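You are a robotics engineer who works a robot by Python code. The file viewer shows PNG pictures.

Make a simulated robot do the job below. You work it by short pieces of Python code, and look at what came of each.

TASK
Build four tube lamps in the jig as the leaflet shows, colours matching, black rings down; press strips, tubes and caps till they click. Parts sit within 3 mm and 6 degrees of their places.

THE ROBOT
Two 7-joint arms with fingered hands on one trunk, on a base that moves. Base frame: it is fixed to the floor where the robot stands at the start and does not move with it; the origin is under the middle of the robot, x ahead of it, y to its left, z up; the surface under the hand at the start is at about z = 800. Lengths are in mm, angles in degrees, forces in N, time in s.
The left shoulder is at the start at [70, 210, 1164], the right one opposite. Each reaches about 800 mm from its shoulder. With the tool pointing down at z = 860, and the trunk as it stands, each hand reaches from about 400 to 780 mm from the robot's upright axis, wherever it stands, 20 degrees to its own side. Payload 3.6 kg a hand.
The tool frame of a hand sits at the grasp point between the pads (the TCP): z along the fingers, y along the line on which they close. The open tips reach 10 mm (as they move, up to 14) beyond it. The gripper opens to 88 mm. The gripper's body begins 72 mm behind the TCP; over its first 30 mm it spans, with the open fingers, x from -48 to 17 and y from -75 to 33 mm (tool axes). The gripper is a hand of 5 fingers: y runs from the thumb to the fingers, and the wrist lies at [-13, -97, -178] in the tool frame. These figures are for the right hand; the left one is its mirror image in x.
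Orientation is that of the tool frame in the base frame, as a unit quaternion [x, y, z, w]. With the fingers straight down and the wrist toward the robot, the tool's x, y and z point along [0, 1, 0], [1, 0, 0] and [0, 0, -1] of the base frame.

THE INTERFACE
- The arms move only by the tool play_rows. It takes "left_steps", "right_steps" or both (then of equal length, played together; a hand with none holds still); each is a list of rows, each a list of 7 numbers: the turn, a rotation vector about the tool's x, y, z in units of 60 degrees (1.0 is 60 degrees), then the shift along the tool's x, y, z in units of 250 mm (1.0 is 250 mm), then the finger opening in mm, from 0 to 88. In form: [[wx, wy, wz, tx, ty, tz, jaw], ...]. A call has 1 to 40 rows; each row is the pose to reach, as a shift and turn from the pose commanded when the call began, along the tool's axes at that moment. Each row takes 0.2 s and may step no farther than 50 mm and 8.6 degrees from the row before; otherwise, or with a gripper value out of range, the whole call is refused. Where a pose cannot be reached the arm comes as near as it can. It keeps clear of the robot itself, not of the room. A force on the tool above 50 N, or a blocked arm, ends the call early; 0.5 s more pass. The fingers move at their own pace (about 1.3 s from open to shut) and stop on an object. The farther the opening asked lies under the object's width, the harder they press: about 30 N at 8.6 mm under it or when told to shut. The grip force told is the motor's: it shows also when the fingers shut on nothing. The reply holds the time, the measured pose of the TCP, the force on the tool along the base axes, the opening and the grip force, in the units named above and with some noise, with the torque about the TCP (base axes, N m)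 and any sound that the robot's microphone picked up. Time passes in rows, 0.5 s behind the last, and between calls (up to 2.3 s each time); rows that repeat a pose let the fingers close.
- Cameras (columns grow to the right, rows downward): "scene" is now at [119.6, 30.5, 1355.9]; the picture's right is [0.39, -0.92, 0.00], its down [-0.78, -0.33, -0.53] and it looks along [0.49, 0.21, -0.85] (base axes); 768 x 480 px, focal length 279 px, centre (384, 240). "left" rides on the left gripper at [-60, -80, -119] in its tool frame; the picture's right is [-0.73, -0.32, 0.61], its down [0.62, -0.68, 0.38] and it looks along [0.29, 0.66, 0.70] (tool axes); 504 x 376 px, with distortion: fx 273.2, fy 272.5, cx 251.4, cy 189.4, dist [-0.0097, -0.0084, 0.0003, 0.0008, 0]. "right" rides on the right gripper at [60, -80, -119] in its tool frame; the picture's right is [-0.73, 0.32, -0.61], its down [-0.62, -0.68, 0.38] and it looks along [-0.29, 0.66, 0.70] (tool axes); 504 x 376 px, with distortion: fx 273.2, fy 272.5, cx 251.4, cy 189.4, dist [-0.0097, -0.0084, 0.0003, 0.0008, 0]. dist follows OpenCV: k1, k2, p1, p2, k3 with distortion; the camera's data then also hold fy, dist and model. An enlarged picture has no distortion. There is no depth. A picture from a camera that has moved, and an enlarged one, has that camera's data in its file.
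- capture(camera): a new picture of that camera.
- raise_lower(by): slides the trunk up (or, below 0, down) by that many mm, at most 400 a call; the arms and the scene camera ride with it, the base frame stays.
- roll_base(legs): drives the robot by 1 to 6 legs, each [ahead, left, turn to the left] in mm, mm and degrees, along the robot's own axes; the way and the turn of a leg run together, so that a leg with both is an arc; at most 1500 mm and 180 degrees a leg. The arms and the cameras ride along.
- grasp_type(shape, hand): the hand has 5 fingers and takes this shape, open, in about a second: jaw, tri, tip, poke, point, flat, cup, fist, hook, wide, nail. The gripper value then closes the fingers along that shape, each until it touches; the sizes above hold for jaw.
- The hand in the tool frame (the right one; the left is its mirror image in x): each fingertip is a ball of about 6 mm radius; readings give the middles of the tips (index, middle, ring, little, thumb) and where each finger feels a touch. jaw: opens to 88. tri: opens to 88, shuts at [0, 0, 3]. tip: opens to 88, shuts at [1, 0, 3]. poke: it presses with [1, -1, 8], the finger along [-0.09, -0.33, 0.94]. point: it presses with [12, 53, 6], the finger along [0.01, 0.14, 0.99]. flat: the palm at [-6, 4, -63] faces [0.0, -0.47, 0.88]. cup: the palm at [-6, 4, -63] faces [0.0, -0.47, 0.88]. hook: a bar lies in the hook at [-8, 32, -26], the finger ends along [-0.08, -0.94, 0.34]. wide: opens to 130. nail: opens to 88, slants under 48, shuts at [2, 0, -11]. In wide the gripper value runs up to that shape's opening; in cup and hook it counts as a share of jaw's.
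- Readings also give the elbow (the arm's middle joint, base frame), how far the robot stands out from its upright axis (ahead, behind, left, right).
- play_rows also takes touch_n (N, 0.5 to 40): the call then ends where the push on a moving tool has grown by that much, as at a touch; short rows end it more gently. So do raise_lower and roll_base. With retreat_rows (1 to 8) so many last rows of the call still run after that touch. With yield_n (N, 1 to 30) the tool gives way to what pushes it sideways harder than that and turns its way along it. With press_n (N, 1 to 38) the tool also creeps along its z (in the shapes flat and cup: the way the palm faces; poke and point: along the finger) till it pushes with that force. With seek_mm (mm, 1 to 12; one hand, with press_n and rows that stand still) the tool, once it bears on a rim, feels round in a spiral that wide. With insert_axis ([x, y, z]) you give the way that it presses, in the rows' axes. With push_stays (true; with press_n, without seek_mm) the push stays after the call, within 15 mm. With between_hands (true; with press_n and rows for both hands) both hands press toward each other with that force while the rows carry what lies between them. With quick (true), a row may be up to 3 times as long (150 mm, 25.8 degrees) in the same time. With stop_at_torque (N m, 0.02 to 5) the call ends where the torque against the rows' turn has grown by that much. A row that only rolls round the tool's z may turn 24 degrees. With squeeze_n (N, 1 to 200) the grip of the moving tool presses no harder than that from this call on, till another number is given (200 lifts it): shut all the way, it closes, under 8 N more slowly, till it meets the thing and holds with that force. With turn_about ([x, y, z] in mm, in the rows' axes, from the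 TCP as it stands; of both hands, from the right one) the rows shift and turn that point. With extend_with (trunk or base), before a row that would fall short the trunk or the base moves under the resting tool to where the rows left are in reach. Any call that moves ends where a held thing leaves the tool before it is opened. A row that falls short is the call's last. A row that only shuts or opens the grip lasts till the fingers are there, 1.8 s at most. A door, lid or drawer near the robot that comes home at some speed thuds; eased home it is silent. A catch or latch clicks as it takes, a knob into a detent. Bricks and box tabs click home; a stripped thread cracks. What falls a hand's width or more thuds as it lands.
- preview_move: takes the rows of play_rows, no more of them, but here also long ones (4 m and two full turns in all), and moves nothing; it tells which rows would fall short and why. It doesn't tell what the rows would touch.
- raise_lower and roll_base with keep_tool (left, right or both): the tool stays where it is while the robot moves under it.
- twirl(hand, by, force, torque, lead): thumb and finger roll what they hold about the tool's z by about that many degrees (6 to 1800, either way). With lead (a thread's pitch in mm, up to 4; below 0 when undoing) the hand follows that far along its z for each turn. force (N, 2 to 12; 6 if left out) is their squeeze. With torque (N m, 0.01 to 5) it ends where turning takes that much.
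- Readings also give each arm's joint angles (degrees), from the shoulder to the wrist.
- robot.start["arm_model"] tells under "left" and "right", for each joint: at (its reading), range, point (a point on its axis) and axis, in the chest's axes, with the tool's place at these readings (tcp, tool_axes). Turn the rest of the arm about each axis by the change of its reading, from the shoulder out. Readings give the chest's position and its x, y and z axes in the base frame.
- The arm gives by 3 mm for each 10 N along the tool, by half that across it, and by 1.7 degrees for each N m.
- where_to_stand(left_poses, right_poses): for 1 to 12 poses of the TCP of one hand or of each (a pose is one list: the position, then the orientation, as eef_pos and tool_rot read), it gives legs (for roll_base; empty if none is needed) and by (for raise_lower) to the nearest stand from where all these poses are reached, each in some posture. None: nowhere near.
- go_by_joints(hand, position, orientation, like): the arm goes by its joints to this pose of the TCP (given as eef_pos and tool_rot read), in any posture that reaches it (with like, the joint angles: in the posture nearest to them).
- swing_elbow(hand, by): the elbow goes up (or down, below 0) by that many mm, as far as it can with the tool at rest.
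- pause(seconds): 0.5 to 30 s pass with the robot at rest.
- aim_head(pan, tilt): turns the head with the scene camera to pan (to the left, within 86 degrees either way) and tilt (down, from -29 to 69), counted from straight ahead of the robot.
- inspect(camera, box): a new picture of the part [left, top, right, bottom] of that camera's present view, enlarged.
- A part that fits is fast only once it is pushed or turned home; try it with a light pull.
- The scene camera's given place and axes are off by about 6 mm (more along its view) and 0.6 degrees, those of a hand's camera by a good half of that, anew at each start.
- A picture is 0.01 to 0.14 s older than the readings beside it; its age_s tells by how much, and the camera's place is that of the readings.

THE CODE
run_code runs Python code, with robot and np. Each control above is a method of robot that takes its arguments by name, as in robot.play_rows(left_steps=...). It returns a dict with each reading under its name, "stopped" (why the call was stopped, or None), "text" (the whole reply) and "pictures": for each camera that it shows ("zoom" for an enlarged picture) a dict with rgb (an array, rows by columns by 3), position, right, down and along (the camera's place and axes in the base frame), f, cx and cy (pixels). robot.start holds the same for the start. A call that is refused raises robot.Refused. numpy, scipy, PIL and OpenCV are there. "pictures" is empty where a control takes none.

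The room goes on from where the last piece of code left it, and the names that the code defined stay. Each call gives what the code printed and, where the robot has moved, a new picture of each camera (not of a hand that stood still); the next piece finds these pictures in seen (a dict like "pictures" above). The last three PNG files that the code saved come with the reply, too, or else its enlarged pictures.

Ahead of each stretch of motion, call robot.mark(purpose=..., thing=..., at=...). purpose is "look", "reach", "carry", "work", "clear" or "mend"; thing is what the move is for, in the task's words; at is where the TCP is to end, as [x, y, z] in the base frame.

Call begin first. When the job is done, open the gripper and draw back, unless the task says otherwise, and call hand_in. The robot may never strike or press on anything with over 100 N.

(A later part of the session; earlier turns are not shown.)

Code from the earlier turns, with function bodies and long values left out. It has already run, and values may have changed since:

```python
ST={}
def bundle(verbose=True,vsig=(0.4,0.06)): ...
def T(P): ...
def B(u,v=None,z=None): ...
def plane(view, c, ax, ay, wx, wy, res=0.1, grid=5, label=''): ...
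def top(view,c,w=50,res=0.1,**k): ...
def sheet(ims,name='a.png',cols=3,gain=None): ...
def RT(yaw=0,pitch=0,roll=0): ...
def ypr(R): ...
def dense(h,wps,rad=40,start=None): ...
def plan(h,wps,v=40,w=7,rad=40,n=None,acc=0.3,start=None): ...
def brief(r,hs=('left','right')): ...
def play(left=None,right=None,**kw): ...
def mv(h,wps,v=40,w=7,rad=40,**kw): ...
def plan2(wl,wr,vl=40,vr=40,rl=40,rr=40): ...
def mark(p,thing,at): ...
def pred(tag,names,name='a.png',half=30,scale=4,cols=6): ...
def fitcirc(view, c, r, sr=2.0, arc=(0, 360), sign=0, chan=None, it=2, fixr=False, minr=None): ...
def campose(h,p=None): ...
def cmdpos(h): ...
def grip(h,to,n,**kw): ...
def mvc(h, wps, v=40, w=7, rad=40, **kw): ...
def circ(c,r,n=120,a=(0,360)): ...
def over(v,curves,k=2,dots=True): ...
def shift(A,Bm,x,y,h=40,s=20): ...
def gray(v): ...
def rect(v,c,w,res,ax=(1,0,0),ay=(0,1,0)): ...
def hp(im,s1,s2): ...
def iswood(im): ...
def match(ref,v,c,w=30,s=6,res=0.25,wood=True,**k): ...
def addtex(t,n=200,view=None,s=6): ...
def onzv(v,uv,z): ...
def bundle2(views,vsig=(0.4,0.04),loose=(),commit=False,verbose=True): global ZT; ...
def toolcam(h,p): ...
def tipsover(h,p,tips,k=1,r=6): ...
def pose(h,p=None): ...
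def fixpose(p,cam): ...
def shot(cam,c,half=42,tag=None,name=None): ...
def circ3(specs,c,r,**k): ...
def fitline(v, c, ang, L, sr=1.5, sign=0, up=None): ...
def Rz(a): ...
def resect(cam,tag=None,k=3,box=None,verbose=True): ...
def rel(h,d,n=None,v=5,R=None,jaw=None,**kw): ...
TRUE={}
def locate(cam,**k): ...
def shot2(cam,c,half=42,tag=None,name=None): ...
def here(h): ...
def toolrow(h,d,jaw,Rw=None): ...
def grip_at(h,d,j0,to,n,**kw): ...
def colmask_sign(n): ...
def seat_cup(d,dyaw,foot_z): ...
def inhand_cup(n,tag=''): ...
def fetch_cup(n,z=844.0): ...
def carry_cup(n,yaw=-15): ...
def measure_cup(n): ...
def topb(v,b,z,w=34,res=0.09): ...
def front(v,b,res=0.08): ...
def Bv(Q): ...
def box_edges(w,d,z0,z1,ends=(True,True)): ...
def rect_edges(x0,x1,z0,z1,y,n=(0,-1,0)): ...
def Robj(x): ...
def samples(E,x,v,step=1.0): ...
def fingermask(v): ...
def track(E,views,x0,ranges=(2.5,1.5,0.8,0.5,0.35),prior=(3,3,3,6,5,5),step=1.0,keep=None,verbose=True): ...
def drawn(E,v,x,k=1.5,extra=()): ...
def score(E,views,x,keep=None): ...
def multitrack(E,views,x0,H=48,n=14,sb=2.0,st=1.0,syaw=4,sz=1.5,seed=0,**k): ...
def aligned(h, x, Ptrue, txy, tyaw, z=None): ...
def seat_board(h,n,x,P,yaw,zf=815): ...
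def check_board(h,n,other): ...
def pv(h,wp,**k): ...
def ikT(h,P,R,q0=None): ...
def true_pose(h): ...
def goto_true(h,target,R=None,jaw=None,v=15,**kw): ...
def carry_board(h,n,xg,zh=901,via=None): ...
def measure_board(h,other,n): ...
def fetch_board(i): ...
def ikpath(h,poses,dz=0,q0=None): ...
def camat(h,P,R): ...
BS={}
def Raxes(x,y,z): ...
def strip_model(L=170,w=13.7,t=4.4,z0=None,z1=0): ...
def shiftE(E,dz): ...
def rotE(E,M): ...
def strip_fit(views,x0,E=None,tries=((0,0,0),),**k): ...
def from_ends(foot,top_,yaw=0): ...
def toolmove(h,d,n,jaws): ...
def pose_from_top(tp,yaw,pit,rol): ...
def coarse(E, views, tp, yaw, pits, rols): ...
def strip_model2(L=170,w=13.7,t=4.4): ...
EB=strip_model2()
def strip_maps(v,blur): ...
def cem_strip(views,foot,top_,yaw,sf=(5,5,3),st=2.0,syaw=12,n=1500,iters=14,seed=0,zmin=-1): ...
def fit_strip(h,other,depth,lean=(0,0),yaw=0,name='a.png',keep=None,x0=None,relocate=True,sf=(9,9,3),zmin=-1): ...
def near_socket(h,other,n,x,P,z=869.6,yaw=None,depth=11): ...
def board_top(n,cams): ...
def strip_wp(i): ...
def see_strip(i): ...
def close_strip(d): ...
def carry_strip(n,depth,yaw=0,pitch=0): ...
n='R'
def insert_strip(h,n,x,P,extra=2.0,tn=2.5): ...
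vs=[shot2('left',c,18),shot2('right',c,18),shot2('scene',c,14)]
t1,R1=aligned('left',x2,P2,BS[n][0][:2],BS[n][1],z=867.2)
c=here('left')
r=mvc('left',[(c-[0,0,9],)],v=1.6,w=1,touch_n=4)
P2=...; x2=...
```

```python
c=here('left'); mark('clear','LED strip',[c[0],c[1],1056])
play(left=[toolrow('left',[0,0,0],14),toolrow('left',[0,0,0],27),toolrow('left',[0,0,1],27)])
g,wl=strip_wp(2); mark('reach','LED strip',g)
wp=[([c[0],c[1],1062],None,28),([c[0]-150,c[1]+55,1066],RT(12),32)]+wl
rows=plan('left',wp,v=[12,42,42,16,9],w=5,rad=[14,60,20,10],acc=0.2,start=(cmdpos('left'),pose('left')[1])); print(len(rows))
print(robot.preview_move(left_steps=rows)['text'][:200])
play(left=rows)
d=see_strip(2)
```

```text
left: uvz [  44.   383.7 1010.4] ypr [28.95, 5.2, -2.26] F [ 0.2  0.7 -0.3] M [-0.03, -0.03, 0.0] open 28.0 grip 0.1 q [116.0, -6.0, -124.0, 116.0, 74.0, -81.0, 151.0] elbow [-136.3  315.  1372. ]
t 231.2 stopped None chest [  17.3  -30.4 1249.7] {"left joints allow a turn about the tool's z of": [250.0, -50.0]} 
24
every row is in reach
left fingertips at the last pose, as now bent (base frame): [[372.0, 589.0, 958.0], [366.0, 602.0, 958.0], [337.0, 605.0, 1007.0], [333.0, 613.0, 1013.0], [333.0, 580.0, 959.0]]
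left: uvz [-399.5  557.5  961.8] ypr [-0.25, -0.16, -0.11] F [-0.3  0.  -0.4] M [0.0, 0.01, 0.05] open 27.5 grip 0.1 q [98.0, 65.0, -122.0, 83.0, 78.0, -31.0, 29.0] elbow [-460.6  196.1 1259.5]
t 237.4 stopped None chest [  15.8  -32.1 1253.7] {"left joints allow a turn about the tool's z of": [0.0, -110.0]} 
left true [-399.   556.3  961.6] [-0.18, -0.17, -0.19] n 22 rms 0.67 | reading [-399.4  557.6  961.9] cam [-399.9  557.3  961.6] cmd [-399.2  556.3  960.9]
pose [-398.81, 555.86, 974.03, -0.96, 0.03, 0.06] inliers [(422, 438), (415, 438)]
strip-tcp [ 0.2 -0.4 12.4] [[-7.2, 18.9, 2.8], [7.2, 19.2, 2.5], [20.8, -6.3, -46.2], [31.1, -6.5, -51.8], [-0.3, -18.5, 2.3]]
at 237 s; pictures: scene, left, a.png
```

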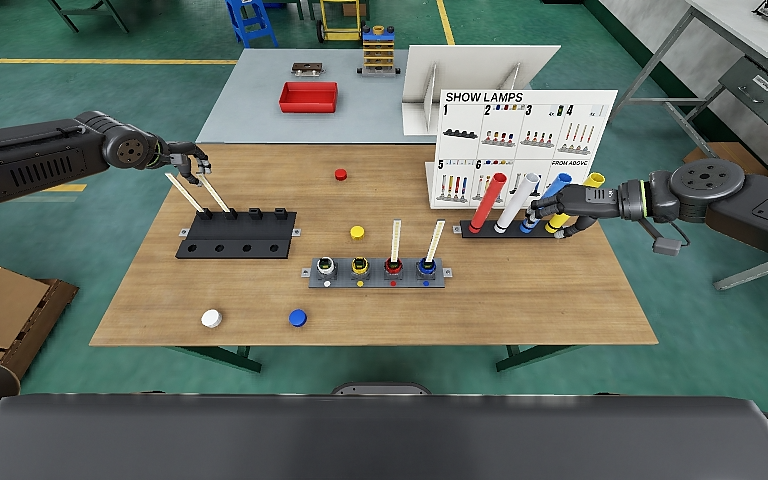

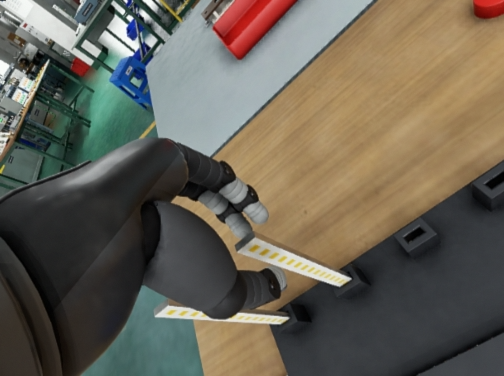

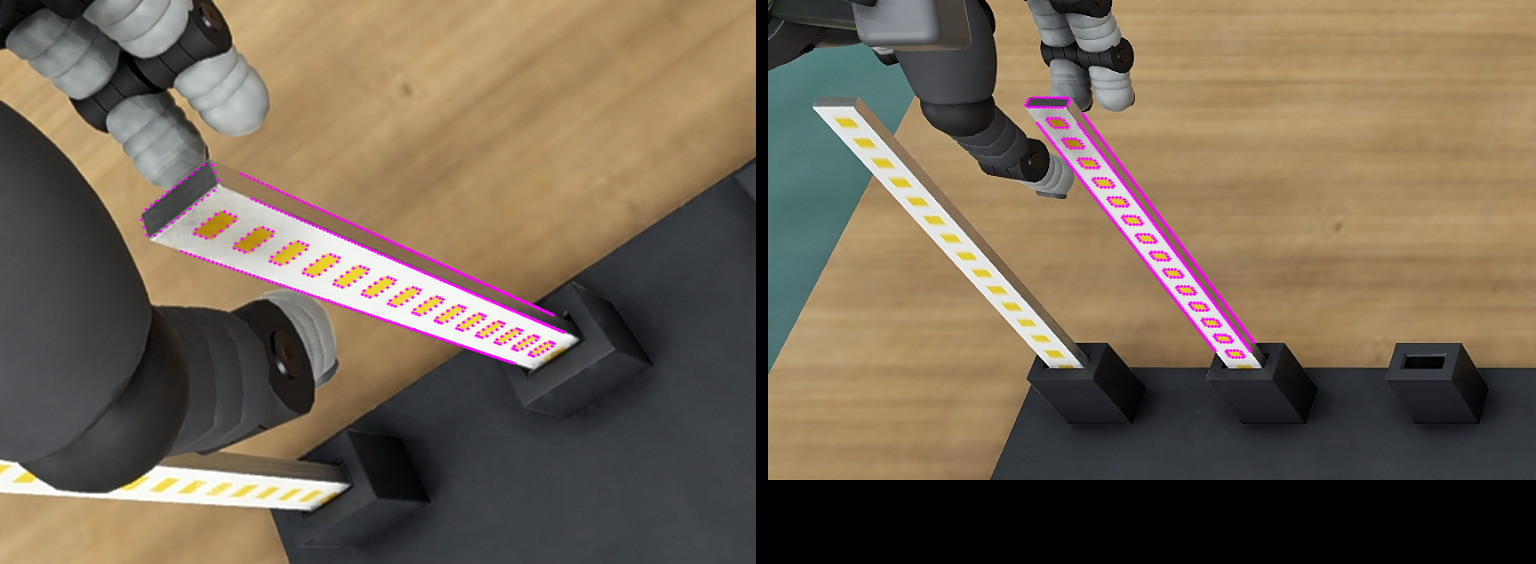

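```python
close_strip(d)
c=here('left'); n='Y'; mark('carry','LED strip',[*BS[n][0][:2],1012])
r=mvc('left',[([c[0],c[1],c[2]+34],),([c[0]+8,c[1]-4,c[2]+62],)],v=[9,14],w=4,rad=10)
print(ST['left_fingertips'],ST['left_touch'])
locate('left'); P=true_pose('left'); tp=P+[0,0,13]
a=shot2('left',tp-[0,0,60],76); s=shot2('scene',tp-[0,0,90],40)
x0=pose_from_top(tp,-15,0,0)
rs=[cem_strip([a,s],x0[:3],tp,x0[3],sf=(9,9,2),seed=k) for k in range(3)]; rs.sort(key=lambda r:-r[1]); print([(round(s_,2),np.round(y,1).tolist()) for y,s_ in rs]); x=rs[0][0]
x=track(EB,[a,s],x,ranges=(0.8,0.6,0.4,0.35),step=1.2)
sheet([drawn(EB,a,x),drawn(EB,s,x,k=1)],cols=2)
```

```text
[np.float64(0.13963935369508135), np.float64(-0.038093480045154116), np.float64(-0.5836629672405707)]
left: uvz [-398.5  555.6  959.8] ypr [-0.22, -0.15, -0.19] F [-0.4 -0.5  0.2] M [0.01, 0.04, -0.06] open 1.0 grip 8.3 q [98.0, 65.0, -122.0, 83.0, 78.0, -31.0, 29.0] elbow [-462.5  196.7 1257.9]
t 239.9 stopped None chest [  15.6  -31.9 1253.7] {'left_mean force': [-0.26, 0.05, 0.2], 'left_touch': [[-5.7, 3.1, 6.2], [7.7, 3.2, 3.7], None, None, [0.7, -0.9, 2.1]], 'right_mean force': [-0.23, 0.08, -0.19], "left joints allow a turn about the tool's z of": [0.0, -110.0]} 
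[[-5.9, 3.2, 1.8], [7.9, 6.4, 3.4], [21.6, -5.9, -49.4], [29.6, -7.5, -54.2], [0.3, -6.3, 2.3]]
left: uvz [-389.6  552.1 1021.7] ypr [-0.21, -0.14, -0.2] F [ 0.6 -0.4  0.5] M [0.04, 0.02, 0.01] open 0.5 grip 8.4 q [104.0, 68.0, -118.0, 89.0, 79.0, -41.0, 28.0] elbow [-466.5  175.5 1272.5]
t 242.3 stopped None chest [  15.7  -32.  1253.7] {'left_touch': [[-3.8, 2.7, 4.9], [5.2, 1.5, 2.2], None, None, [1.1, -2.2, 2.1]], "left joints allow a turn about the tool's z of": [70.0, -100.0]} 
[[-7.4, 3.2, 1.9], [9.4, 4.2, 2.8], [20.7, -3.6, -55.3], [30.4, -4.9, -59.3], [-0.9, -4.2, 1.7]] [[-3.8, 2.7, 4.9], [5.2, 1.5, 2.2], None, None, [1.1, -2.2, 2.1]]
left true [-389.6  551.7 1022.2] [-0.18, -0.16, -0.2] n 22 rms 0.4 | reading [-389.1  552.1 1021.4] cam [-390.9  552.  1022.6] cmd [-391.3  552.5 1022.6]
[(4.03, [-387.8, 528.2, 867.9, 42.4, 5.3, -8.0]), (4.01, [-387.6, 528.1, 868.0, 40.3, 4.9, -8.3]), (3.84, [-387.4, 528.7, 867.8, 29.4, 3.3, -8.9])]
pose [-387.84, 527.89, 868.07, 48.72, 6.13, -7.44] inliers [(493, 575), (562, 719)]
at 242 s; pictures: scene, left, a.png
```

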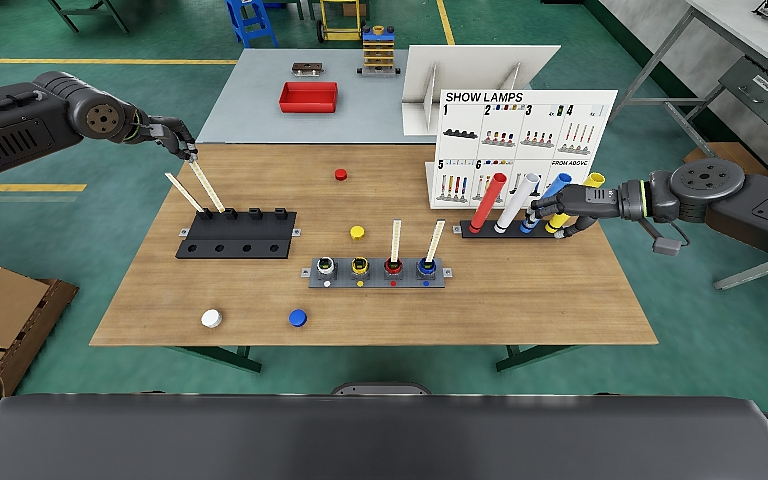

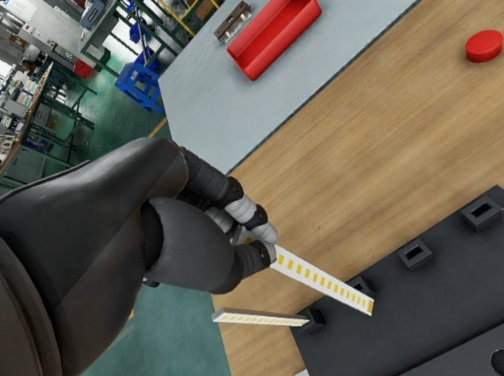

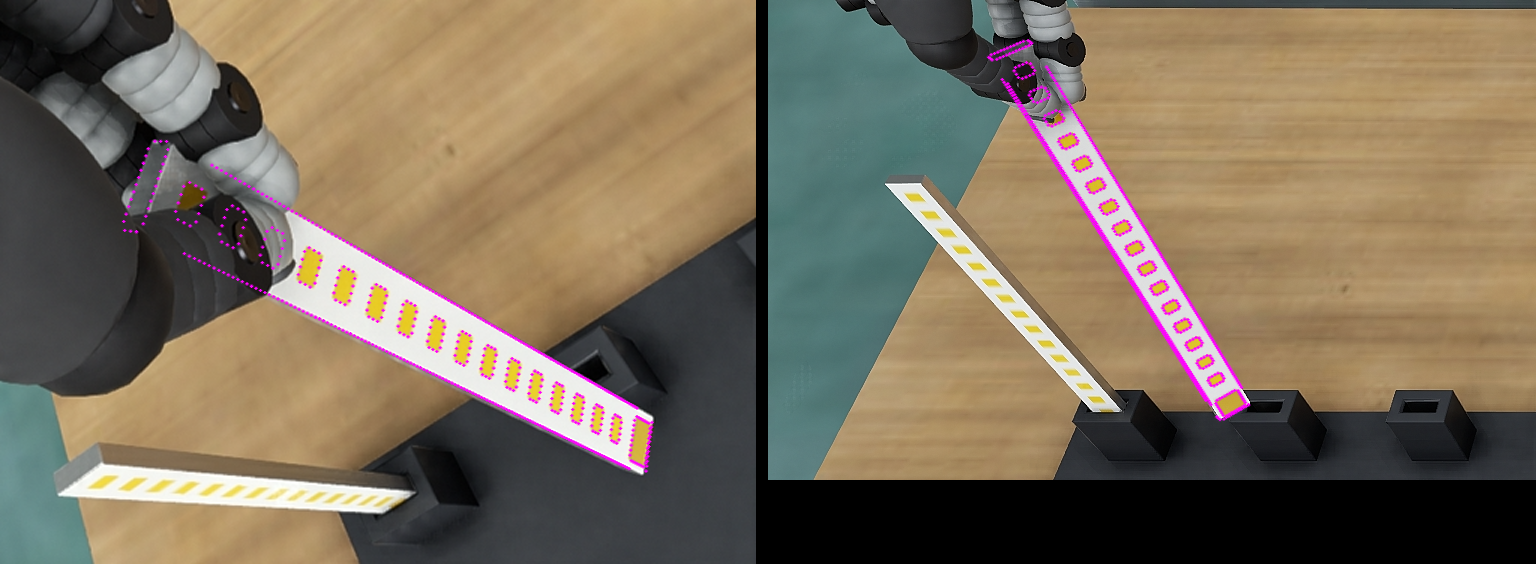

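```python
R=TRUE['left'][1][1]; print('top in tool',R.T@B(x[:3]+Robj(x)@[0,0,170]-P))
t1,R1=aligned('left',x,P,BS[n][0][:2],BS[n][1],z=876); print(t1,ypr(R1))
c=here('left')
wp=[([c[0]+40,c[1]-20,t1[2]+14],),([t1[0],t1[1],t1[2]+14],R1),(t1,)]
rows=plan('left',wp,v=[18,24,7],w=3.5,rad=[30,12],acc=0.15,start=(cmdpos('left'),pose('left')[1])); print(len(rows))
print(robot.preview_move(left_steps=rows)['text'][:300])
```

```text
top in tool [  2.9   4.2 -13.5]
[ -34.7  383.7 1031.4] [-51.1   9.4   1.4]
25
every row is in reach
left fingertips at the last pose, as now bent (base frame): [[339.0, 177.0, 1030.0], [348.0, 191.0, 1029.0], [337.0, 208.0, 1086.0], [340.0, 217.0, 1090.0], [336.0, 185.0, 1029.0]]
at 242 s; pictures: scene
```

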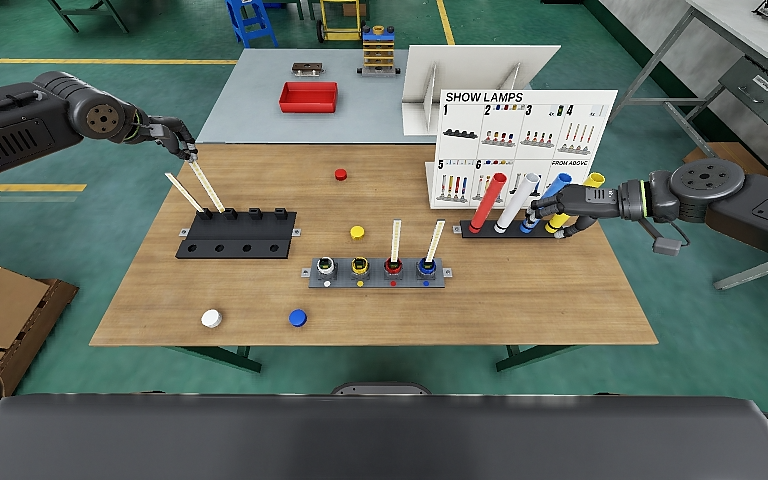

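```python
r=play(left=rows); print(ST['left_fingertips'])
x,P=fit_strip('left','right',13.5,x0=np.r_[BS[n][0][:2],876,0,0,0],sf=(8,8,2))
print(x,P, x[:3]-BS[n][0])
```

```text
left: uvz [ -32.7  385.5 1032.1] ypr [-50.9, 9.44, 1.4] F [-0.   1.2  0.2] M [-0.01, -0.01, -0.01] open 0.0 grip 8.3 q [99.0, 50.0, -113.0, 134.0, 43.0, -41.0, 56.0] elbow [-411.2  254.9 1276.1]
t 248.0 stopped None chest [  16.7  -32.1 1251.7] {'left_touch': [[-4.8, 1.7, 3.2], [4.2, 3.1, 2.9], None, None, [2.1, -2.2, 3.2]], "left joints allow a turn about the tool's z of": [20.0, -110.0]} 
[[-6.4, 0.6, 2.2], [7.1, 5.5, 2.7], [20.7, -3.6, -55.3], [30.4, -4.9, -59.3], [-0.7, -4.9, 1.7]]
left true [ -33.   385.1 1031.4] [-50.9, 9.43, 1.28] n 57 rms 0.56 | reading [ -32.6  385.2 1032.3] cam [ -32.9  386.4 1031.4] cmd [ -33.9  385.3 1031.7]
[(3.89, [-33.8, 393.8, 873.9, -17.4, 0.8, 1.7]), (3.89, [-33.8, 393.8, 874.0, -17.6, 0.8, 1.7]), (3.89, [-33.8, 393.8, 874.0, -17.6, 0.8, 1.7])]
pose [-33.74, 393.81, 873.94, -17.0, 0.72, 1.71] inliers [(476, 575), (132, 310), (616, 719), (184, 575), (49, 310), (367, 719)]
top in tool [  2.9   3.9 -11.9]
[-33.7 393.8 873.9 -17.    0.7   1.7] [ -33.   385.1 1031.4] [1.1 7.3 6.4]
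at 248 s; pictures: scene, left, a.png
```

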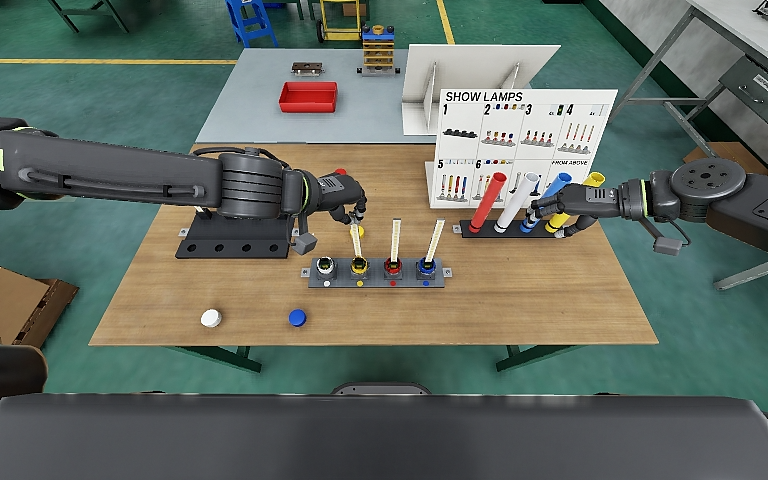

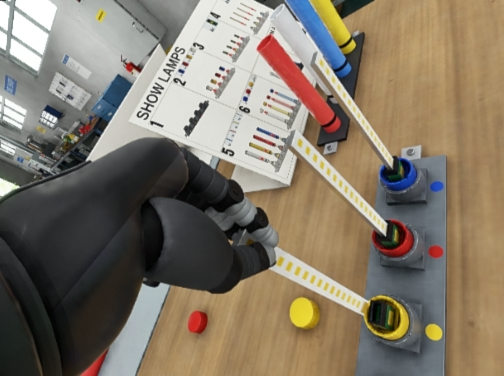

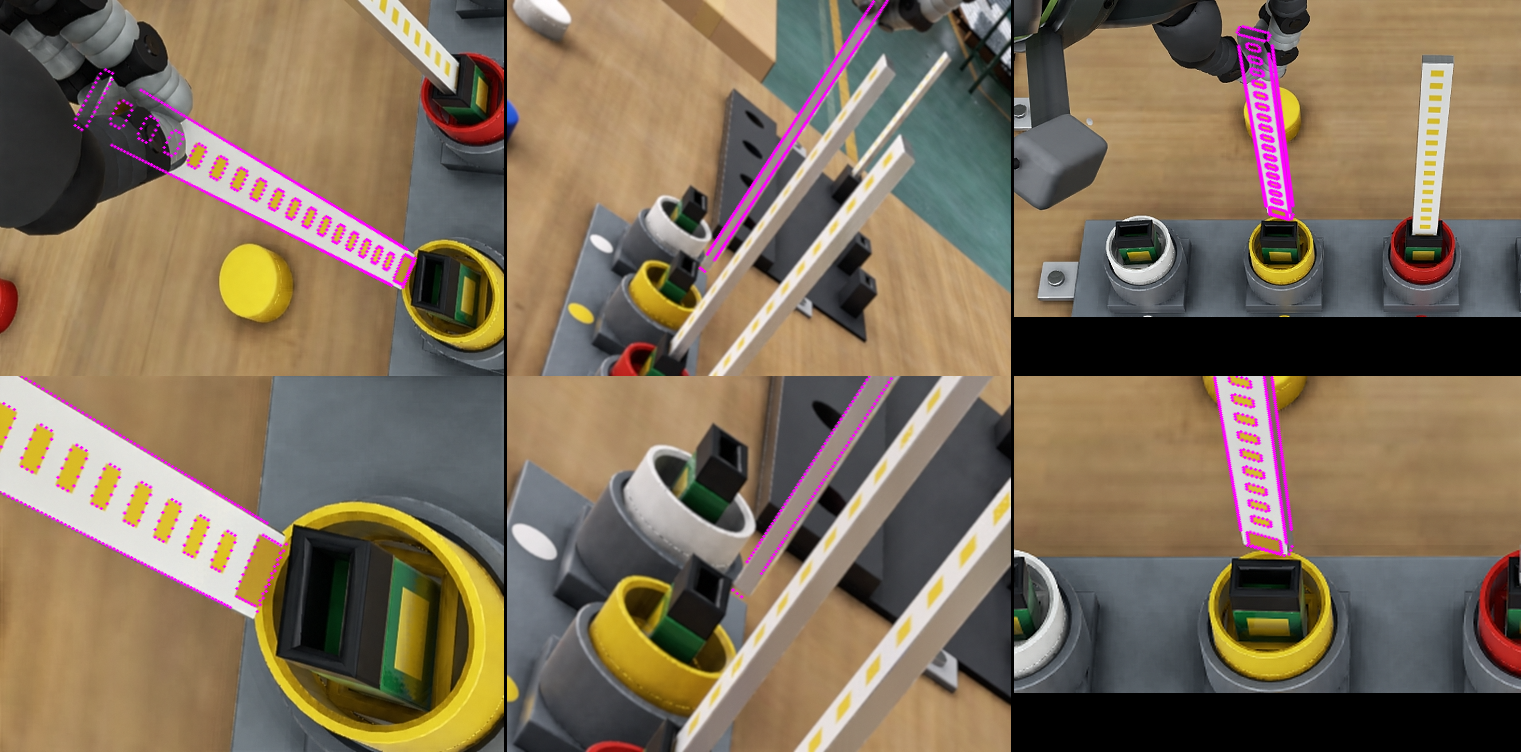

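```python
t1,R1=aligned('left',x,P,BS[n][0][:2],BS[n][1],z=870.2)
mv('left',[(t1,R1)],v=2.5,w=2.5)
x,P=fit_strip('left','right',12,x0=np.r_[BS[n][0][:2],870.2,BS[n][1],0,0],sf=(3,3,1.5))
print(x,P, x[:3]-BS[n][0],ST['left_fingertips'])
```

```text
left: uvz [ -33.3  383.2 1029.2] ypr [-35.24, 8.4, 0.19] F [-0.4  0.3  0.6] M [0.05, 0.01, 0.03] open 0.0 grip 8.8 q [94.0, 47.0, -108.0, 138.0, 36.0, -58.0, 74.0] elbow [-399.2  269.4 1258. ]
t 250.9 stopped None chest [  16.8  -32.2 1251.7] {'left_touch': [[-4.0, 2.3, 3.0], [5.7, 2.8, 3.4], None, None, [1.9, -1.8, 2.6]], "left joints allow a turn about the tool's z of": [40.0, -140.0]} 
left true [ -34.1  383.4 1028.8] [-35.22, 8.37, 0.21] n 66 rms 0.6 | reading [ -33.4  383.1 1029.4] cam [ -33.1  383.5 1028.5] cmd [ -34.5  383.  1027.8]
[(3.89, [-36.0, 388.0, 871.0, -1.4, 0.2, 0.3]), (3.89, [-36.0, 388.0, 871.0, -1.4, 0.2, 0.3]), (3.89, [-36.0, 387.9, 871.1, -1.4, 0.2, 0.3])]
pose [-36.08, 387.78, 871.33, 1.62, 0.16, 0.33] inliers [(463, 575), (451, 716), (470, 575), (221, 575), (183, 716), (257, 575)]
top in tool [  3.2   3.7 -12.1]
[-36.1 387.8 871.3   1.6   0.2   0.3] [ -34.1  383.4 1028.8] [-1.3  1.3  3.8] [[-6.4, 0.6, 2.2], [7.1, 5.5, 2.7], [20.7, -3.6, -55.3], [30.4, -4.9, -59.3], [-0.7, -4.9, 1.7]]
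at 251 s; pictures: scene, left, a.png
```

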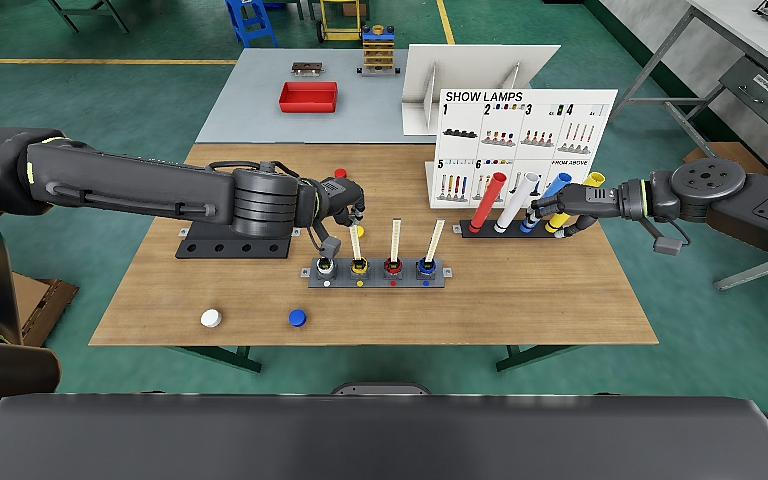

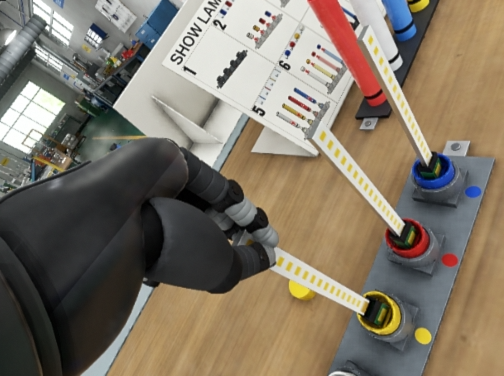

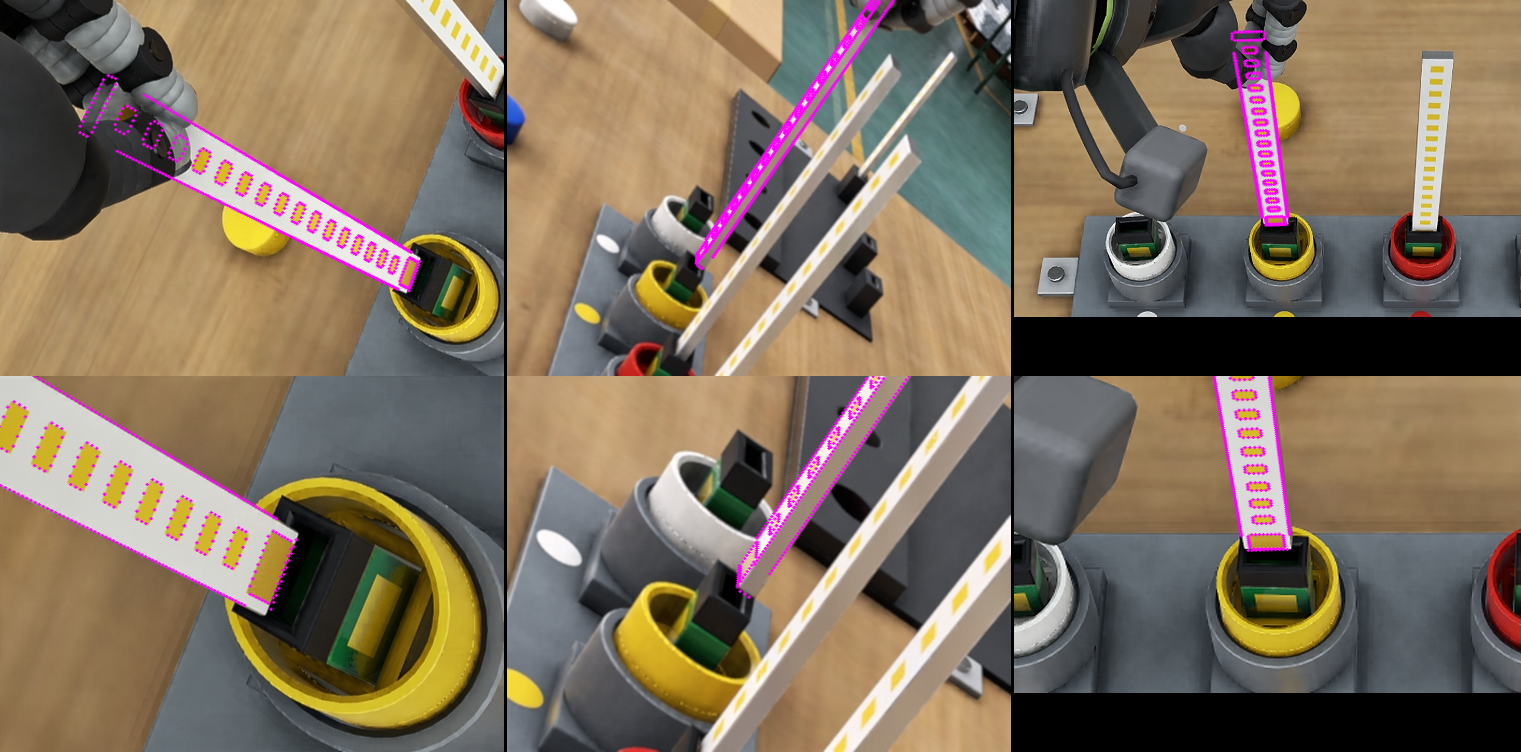

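```python
t1,R1=aligned('left',x,P,BS[n][0][:2],BS[n][1],z=869.2)
mark('work','LED strip',t1-[0,0,12])
r=mv('left',[(t1,R1),(t1-[0,0,15],)],v=[1.2,1.6],w=1.2,rad=0.4,touch_n=3.5)
print(r.get('heard'),ST['left_fingertips'])
locate('left'); locate('right',verbose=False); zf=x[2]+true_pose('left')[2]-P[2]; print(zf)
x2,P2=fit_strip('left','right',12,x0=np.r_[BS[n][0][:2],zf,0,0,0],sf=(1.5,1.5,1.2),keep=lambda vi,Pp,W:W[:,2]>871,zmin=max(-1,868-zf),relocate=False)
print(x2,P2, x2[:3]-BS[n][0])
```

```text
left: uvz [ -35.   382.1 1023.8] ypr [-38.42, 8.2, -0.26] F [ 0.7 -0.1  2. ] M [0.0, 0.01, -0.02] open 0.0 grip 8.4 q [96.0, 48.0, -110.0, 137.0, 37.0, -53.0, 72.0] elbow [-402.1  266.1 1261.5]
t 253.3 stopped stopped in row 9 (left hand): the force on the tool changed by as much as was asked; the commanded pose now lies on the row's line, as far along as the tool got chest [  16.8  -32.3 1247. ] {'left_touch': [[-3.6, 2.1, 3.2], [5.1, 3.2, 3.0], None, None, [2.1, -1.1, 2.0]], "left joints allow a turn about the tool's z of": [30.0, -140.0], 'stopped in row 9 (left hand)': "the force on the tool changed by as much as was asked; the commanded pose now lies on the row's line, as far along as the tool got"} 
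None [[-6.4, 0.6, 2.2], [7.1, 5.5, 2.7], [20.7, -3.6, -55.3], [30.4, -4.9, -59.3], [-0.7, -4.9, 1.7]]
left true [ -34.3  382.2 1023.9] [-38.41, 8.18, -0.34] n 63 rms 0.54 | reading [ -35.2  381.7 1023.8] cam [ -34.3  383.5 1023.6] cmd [ -34.   382.4 1023.3]
866.3599658570324
[(3.92, [-35.8, 383.9, 867.4, -4.3, 0.1, -0.5]), (3.92, [-35.9, 383.9, 867.6, -4.3, 0.1, -0.5]), (3.92, [-35.9, 383.9, 867.6, -4.1, 0.1, -0.5])]
pose [-35.91, 384.03, 867.02, -1.59, 0.06, -0.59] inliers [(444, 550), (430, 691), (479, 550), (209, 550), (157, 691), (245, 550)]
top in tool [  3.2   3.8 -12.7]
[-35.9 384.  867.   -1.6   0.1  -0.6] [ -34.3  382.2 1023.9] [-1.1 -2.5 -0.5]
at 253 s; pictures: scene, left, a.png
```

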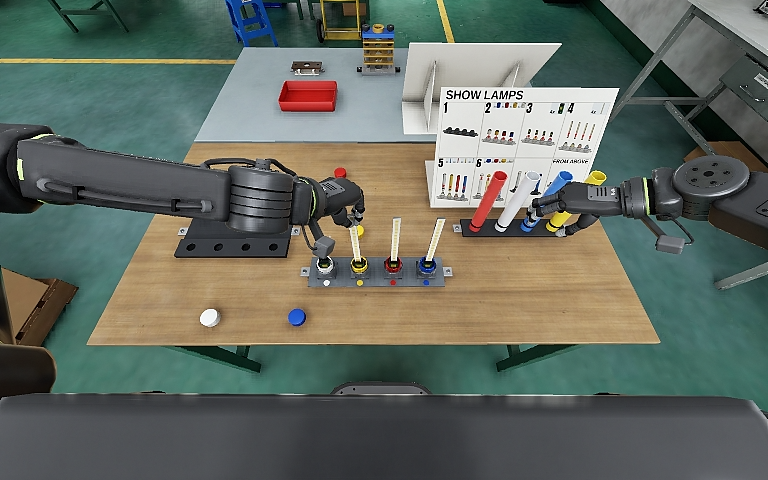

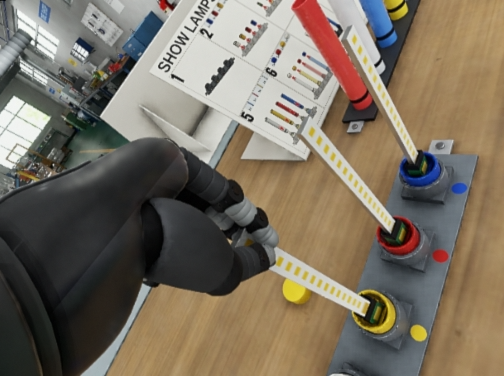

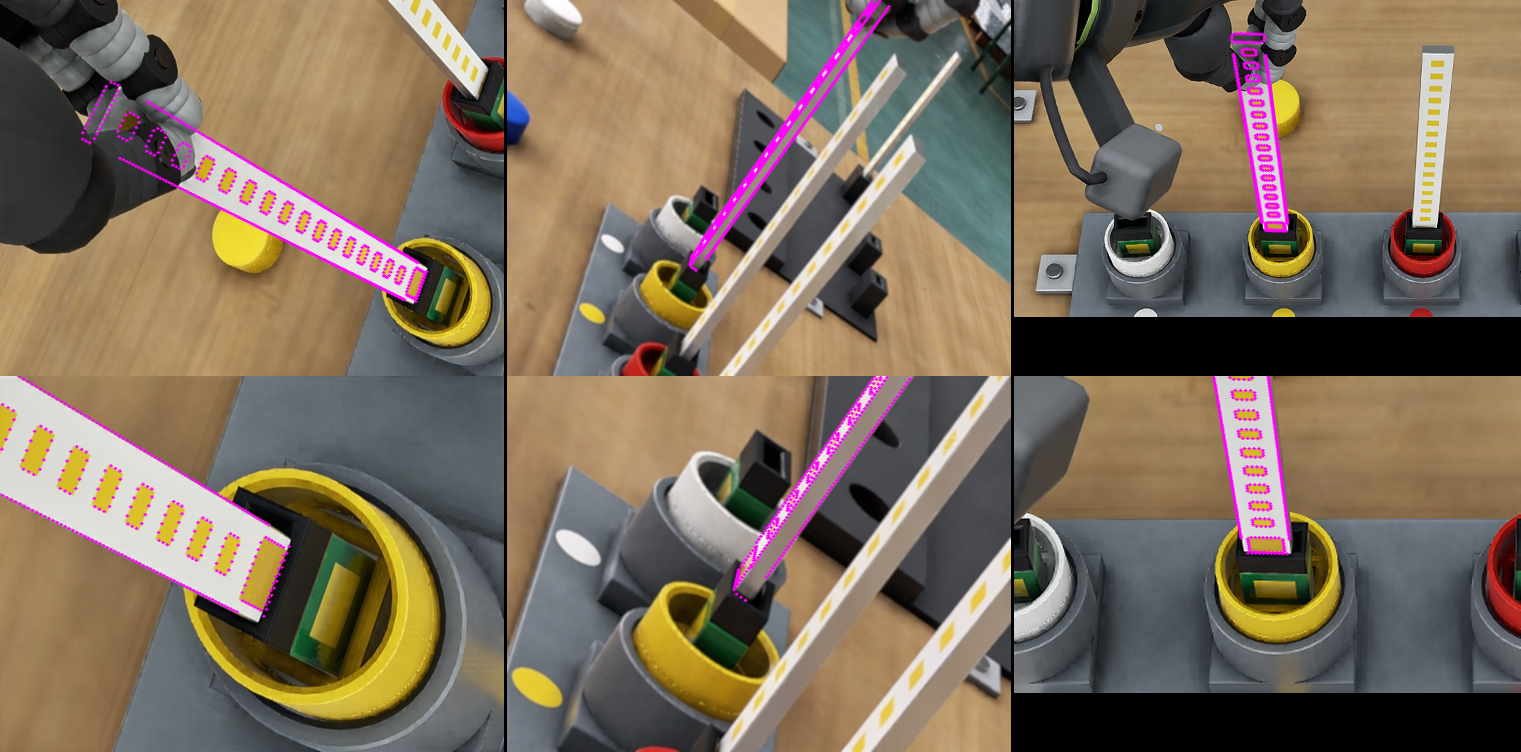

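```python
c=here('left'); d=np.r_[BS[n][0][:2]-x2[:2],0]
mvc('left',[(c+[0,0,2.2],),(c+d+[0,0,2.2],)],v=1.5,w=1,rad=0.6)
x,P=fit_strip('left','right',12.5,x0=np.r_[BS[n][0][:2],868.5,BS[n][1],0,0],sf=(2,2,1.2))
print(x,P, x[:3]-BS[n][0],ST['left_fingertips'])
```

```text
left: uvz [ -32.8  384.5 1025.5] ypr [-38.41, 8.24, -0.34] F [ 0.3 -0.3 -0.1] M [-0.06, -0.01, -0.01] open 0.0 grip 8.7 q [96.0, 48.0, -110.0, 137.0, 37.0, -53.0, 71.0] elbow [-401.6  265.6 1261.5]
t 254.8 stopped None chest [  16.9  -32.2 1247. ] {'left_touch': [[-3.7, 1.6, 2.9], [4.5, 3.8, 3.4], None, None, [2.4, -2.3, 2.0]], "left joints allow a turn about the tool's z of": [30.0, -140.0]} 
left true [ -33.6  383.8 1025.3] [-38.42, 8.17, -0.35] n 68 rms 0.71 | reading [ -32.6  384.4 1025.6] cam [ -33.2  385.  1025.2] cmd [ -32.8  384.9 1025.3]
[(3.94, [-34.6, 385.5, 868.4, -4.1, -0.1, -0.6]), (3.94, [-34.6, 385.5, 868.3, -4.2, -0.1, -0.6]), (3.94, [-34.6, 385.5, 868.3, -4.4, -0.1, -0.6])]
pose [-34.66, 385.44, 868.4, -0.93, -0.13, -0.62] inliers [(476, 575), (440, 705), (486, 575), (209, 575), (156, 705), (246, 575)]
top in tool [  3.2   3.7 -12.7]
[-34.7 385.4 868.4  -0.9  -0.1  -0.6] [ -33.6  383.8 1025.3] [ 0.1 -1.1  0.9] [[-6.4, 0.6, 2.2], [7.1, 5.5, 2.7], [20.7, -3.6, -55.3], [30.4, -4.9, -59.3], [-0.7, -4.9, 1.7]]
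at 255 s; pictures: scene, a.png
```

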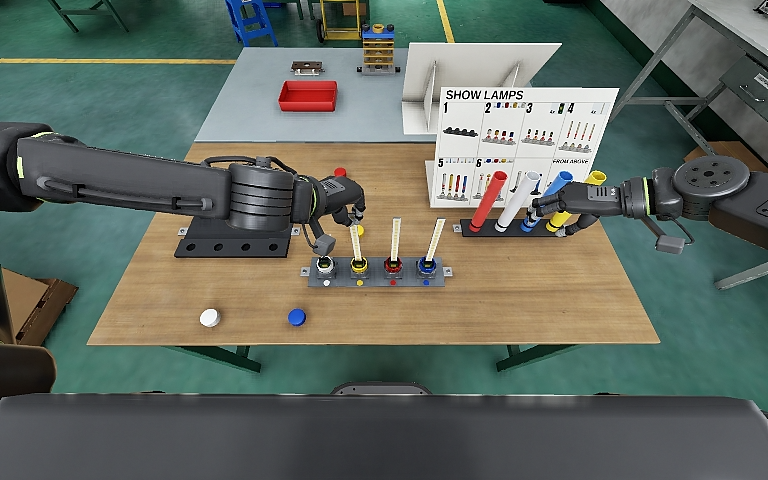

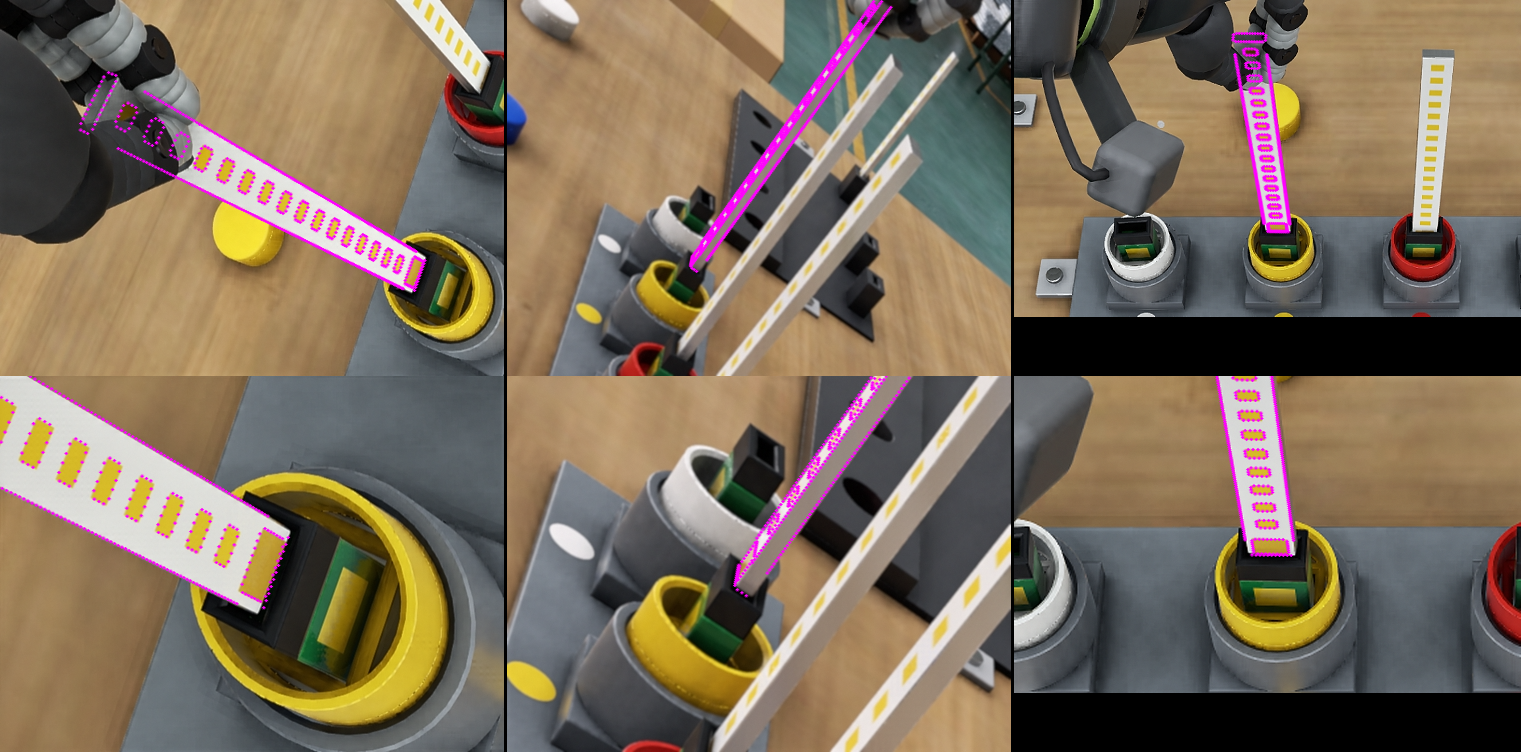

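```python
c=here('left'); d=np.r_[BS[n][0][:2]-x[:2],0]+[0,0.2,0]
r=mvc('left',[(c+d,),(c+d-[0,0,14.5],)],v=[1,1.6],w=1,rad=0.3,touch_n=3.5)
print(r.get('heard'),ST['left_fingertips'])
def check_strip(x,P,depth):
    locate('left'); locate('right',verbose=False); zf=x[2]+true_pose('left')[2]-P[2]; print(zf)
    x2,P2=fit_strip('left','right',depth,x0=np.r_[BS[n][0][:2],zf+0.5,0,0,0],sf=(1.5,1.5,1.2),keep=lambda vi,Pp,W:W[:,2]>871,zmin=max(-1,868-zf),relocate=False)
    print(x2,P2, x2[:3]-BS[n][0]); return x2,P2
x2,P2=check_strip(x,P,12.7)
```

```text
left: uvz [ -33.   386.7 1013. ] ypr [-38.4, 8.21, -0.3] F [-0.3 -0.3  0.2] M [-0.01, -0.01, -0.02] open 0.0 grip 8.7 q [94.0, 48.0, -110.0, 136.0, 35.0, -52.0, 71.0] elbow [-402.8  266.  1253.2]
t 258.0 stopped stopped in row 13 (left hand): the force on the tool changed by as much as was asked; the commanded pose now lies on the row's line, as far along as the tool got chest [  16.9  -32.1 1246.9] {'left_touch': [[-4.3, 2.4, 2.7], [4.9, 1.5, 1.9], None, None, [1.4, -1.4, 2.2]], "left joints allow a turn about the tool's z of": [30.0, -100.0], 'heard': 'snap', 'stopped in row 13 (left hand)': "the force on the tool changed by as much as was asked; the commanded pose now lies on the row's line, as far along as the tool got"} 
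snap [[-6.4, 0.6, 2.2], [7.1, 5.5, 2.7], [20.7, -3.6, -55.3], [30.4, -4.9, -59.3], [-0.7, -4.9, 1.7]]
left true [ -33.9  386.4 1014.2] [-38.4, 8.14, -0.36] n 62 rms 0.49 | reading [ -32.9  386.6 1013.2] cam [ -33.2  387.1 1012.5] cmd [ -32.7  386.8 1012.9]
857.332135299416
[(3.82, [-34.9, 386.7, 857.8, -3.8, -0.2, -0.9]), (3.82, [-34.8, 386.7, 857.8, -3.8, -0.2, -0.9]), (3.82, [-34.8, 386.7, 857.8, -3.8, -0.2, -0.9])]
pose [-34.9, 386.81, 857.38, -0.27, -0.16, -1.01] inliers [(413, 524), (435, 660), (438, 524), (185, 524), (131, 660), (211, 524)]
top in tool [  3.2   3.6 -12.8]
[-34.9 386.8 857.4  -0.3  -0.2  -1. ] [ -33.9  386.4 1014.2] [ -0.1   0.3 -10.1]
at 258 s; pictures: scene, left, a.png
```

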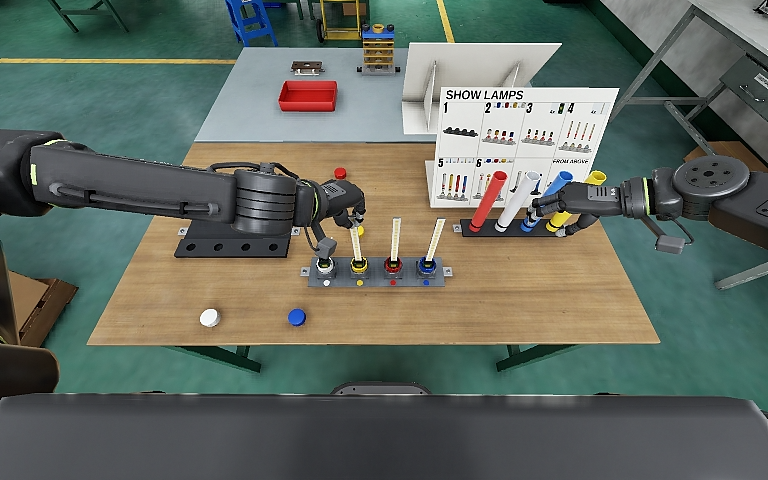

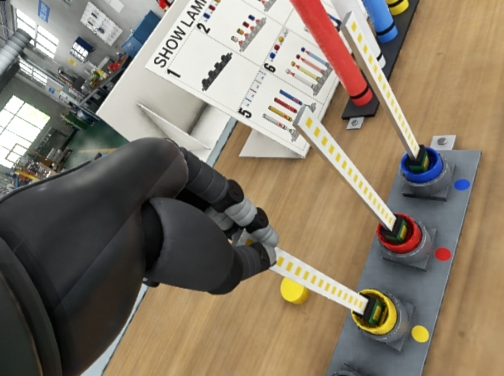

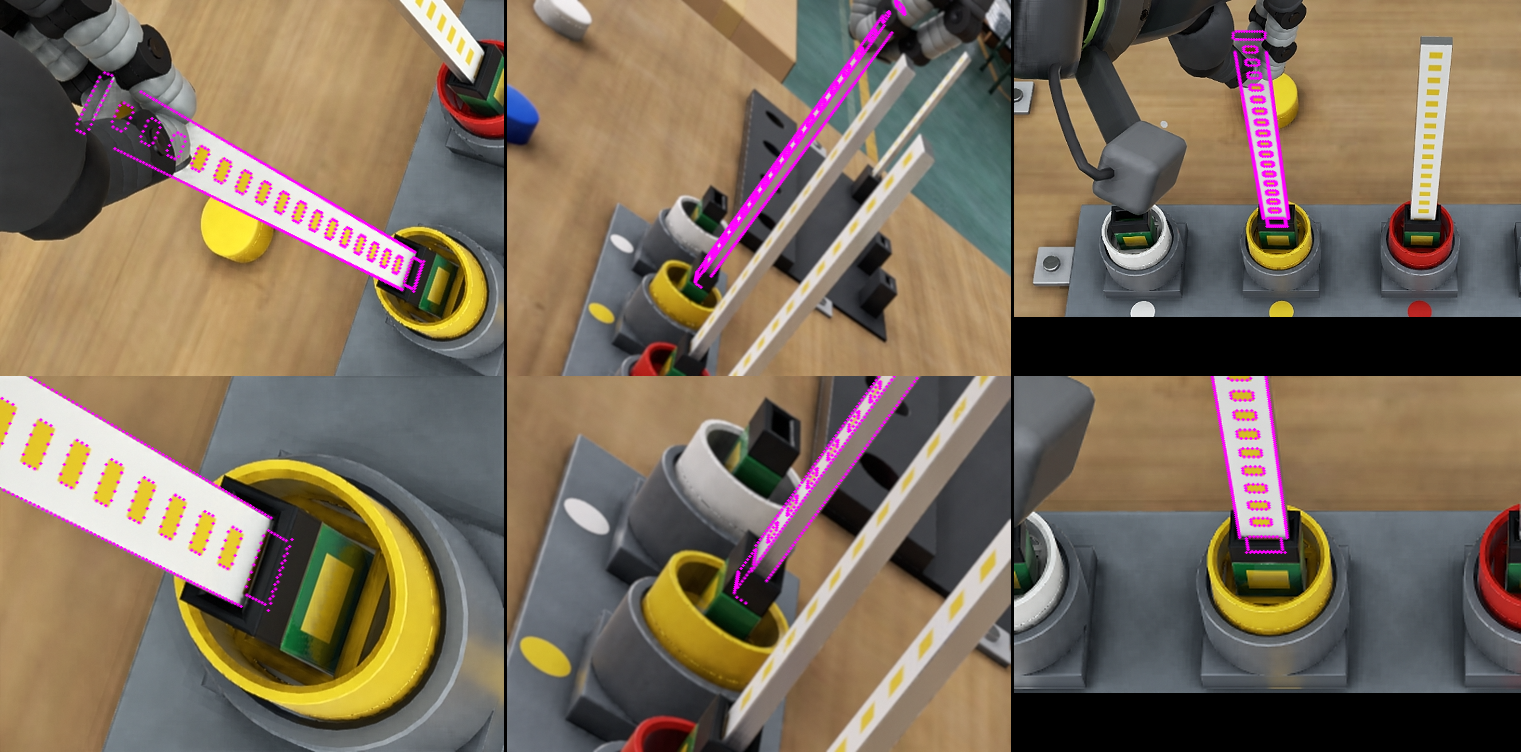

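```python
print([j['range'] for j in robot.start['arm_model']['left']['joints']] if 'joints' in robot.start['arm_model']['left'] else robot.start['arm_model']['left'])
for yw,pt in [(-45,8),(-35,8),(0,0),(28,5)]:
    print(yw); ikpath('left',[(np.array([-114.7,384,1028.]),RT(yw,pt)),(np.array([-114.7,384,1012.]),RT(yw,pt))])
    pv('left',[([-114.7,384,1028.],RT(yw,pt)),([-114.7,384,1012.],)])
```

```text
{'at': [43.46, 119.54, -30.1, 122.47, 106.1, -56.8, 17.98], 'range': [[-66.0, 170.0], [-23.0, 147.0], [-147.0, 147.0], [2.0, 144.0], [-164.0, 164.0], [-81.0, 81.0], [-172.0, 172.0]], 'point': [[67.6, 140.4, 0.5], [67.6, 208.3, 0.6], [36.3, 288.3, 33.7], [-9.7, 482.2, 118.9], [86.4, 483.3, 136.2], [277.5, 432.1, 145.0], [310.7, 432.2, 101.1]], 'axis': [[0.0, -1.0, -0.0017], [0.7245, -0.0012, 0.6893], [0.3399, -0.8694, -0.3587], [0.1555, 0.4281, -0.8902], [-0.965, 0.2585, -0.0443], [-0.246, -0.9507, -0.1887], [-0.6045, -0.0017, 0.7966]], 'slides': [False, False, False, False, False, False, False], 'tcp': [375.0, 419.9, -32.6], 'tool_axes': [[0.0001, 1.0, 0.0022], [1.0, -0.0001, 0.0033], [0.0033, 0.0022, -1.0]]}
-45
   [-115.  384. 1028.] [-45.   8.   0.] [ 105.   67. -120.  136.   53.  -36.   43.] err 0.0 elbow [-461.  183. 1271.]
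   [-115.  384. 1012.] [-45.   8.   0.] [ 102.   66. -120.  136.   48.  -35.   45.] err 0.0 elbow [-460.  186. 1264.]
3 every row is in reach
-35
   [-115.  384. 1028.] [-35.   8.   0.] [ 100.   66. -115.  140.   42.  -46.   59.] err 0.2 elbow [-459.  189. 1262.]
   [-115.  384. 1012.] [-35.   8.   0.] [  97.   65. -115.  139.   38.  -45.   61.] err 0.0 elbow [-457.  192. 1255.]
3 every row is in reach
0
   [-115.  384. 1028.] [ 0. -0.  0.] [ 102.   50. -112.  140.   47.  -78.   98.] err 0.0 elbow [-408.  253. 1281.]
   [-115.  384. 1012.] [ 0. -0.  0.] [  99.   50. -114.  139.   43.  -77.   99.] err 0.0 elbow [-406.  256. 1272.]
6 every row is in reach
28
   [-115.  384. 1028.] [28.  5.  0.] [ 125.   22. -136.  137.   60.  -78.  145.] err 0.0 elbow [-287.  290. 1396.]
   [-115.  384. 1012.] [28.  5.  0.] [ 122.   21. -138.  136.   58.  -78.  147.] err 0.0 elbow [-281.  298. 1385.]
10 every row is in reach
at 258 s; pictures: scene
```

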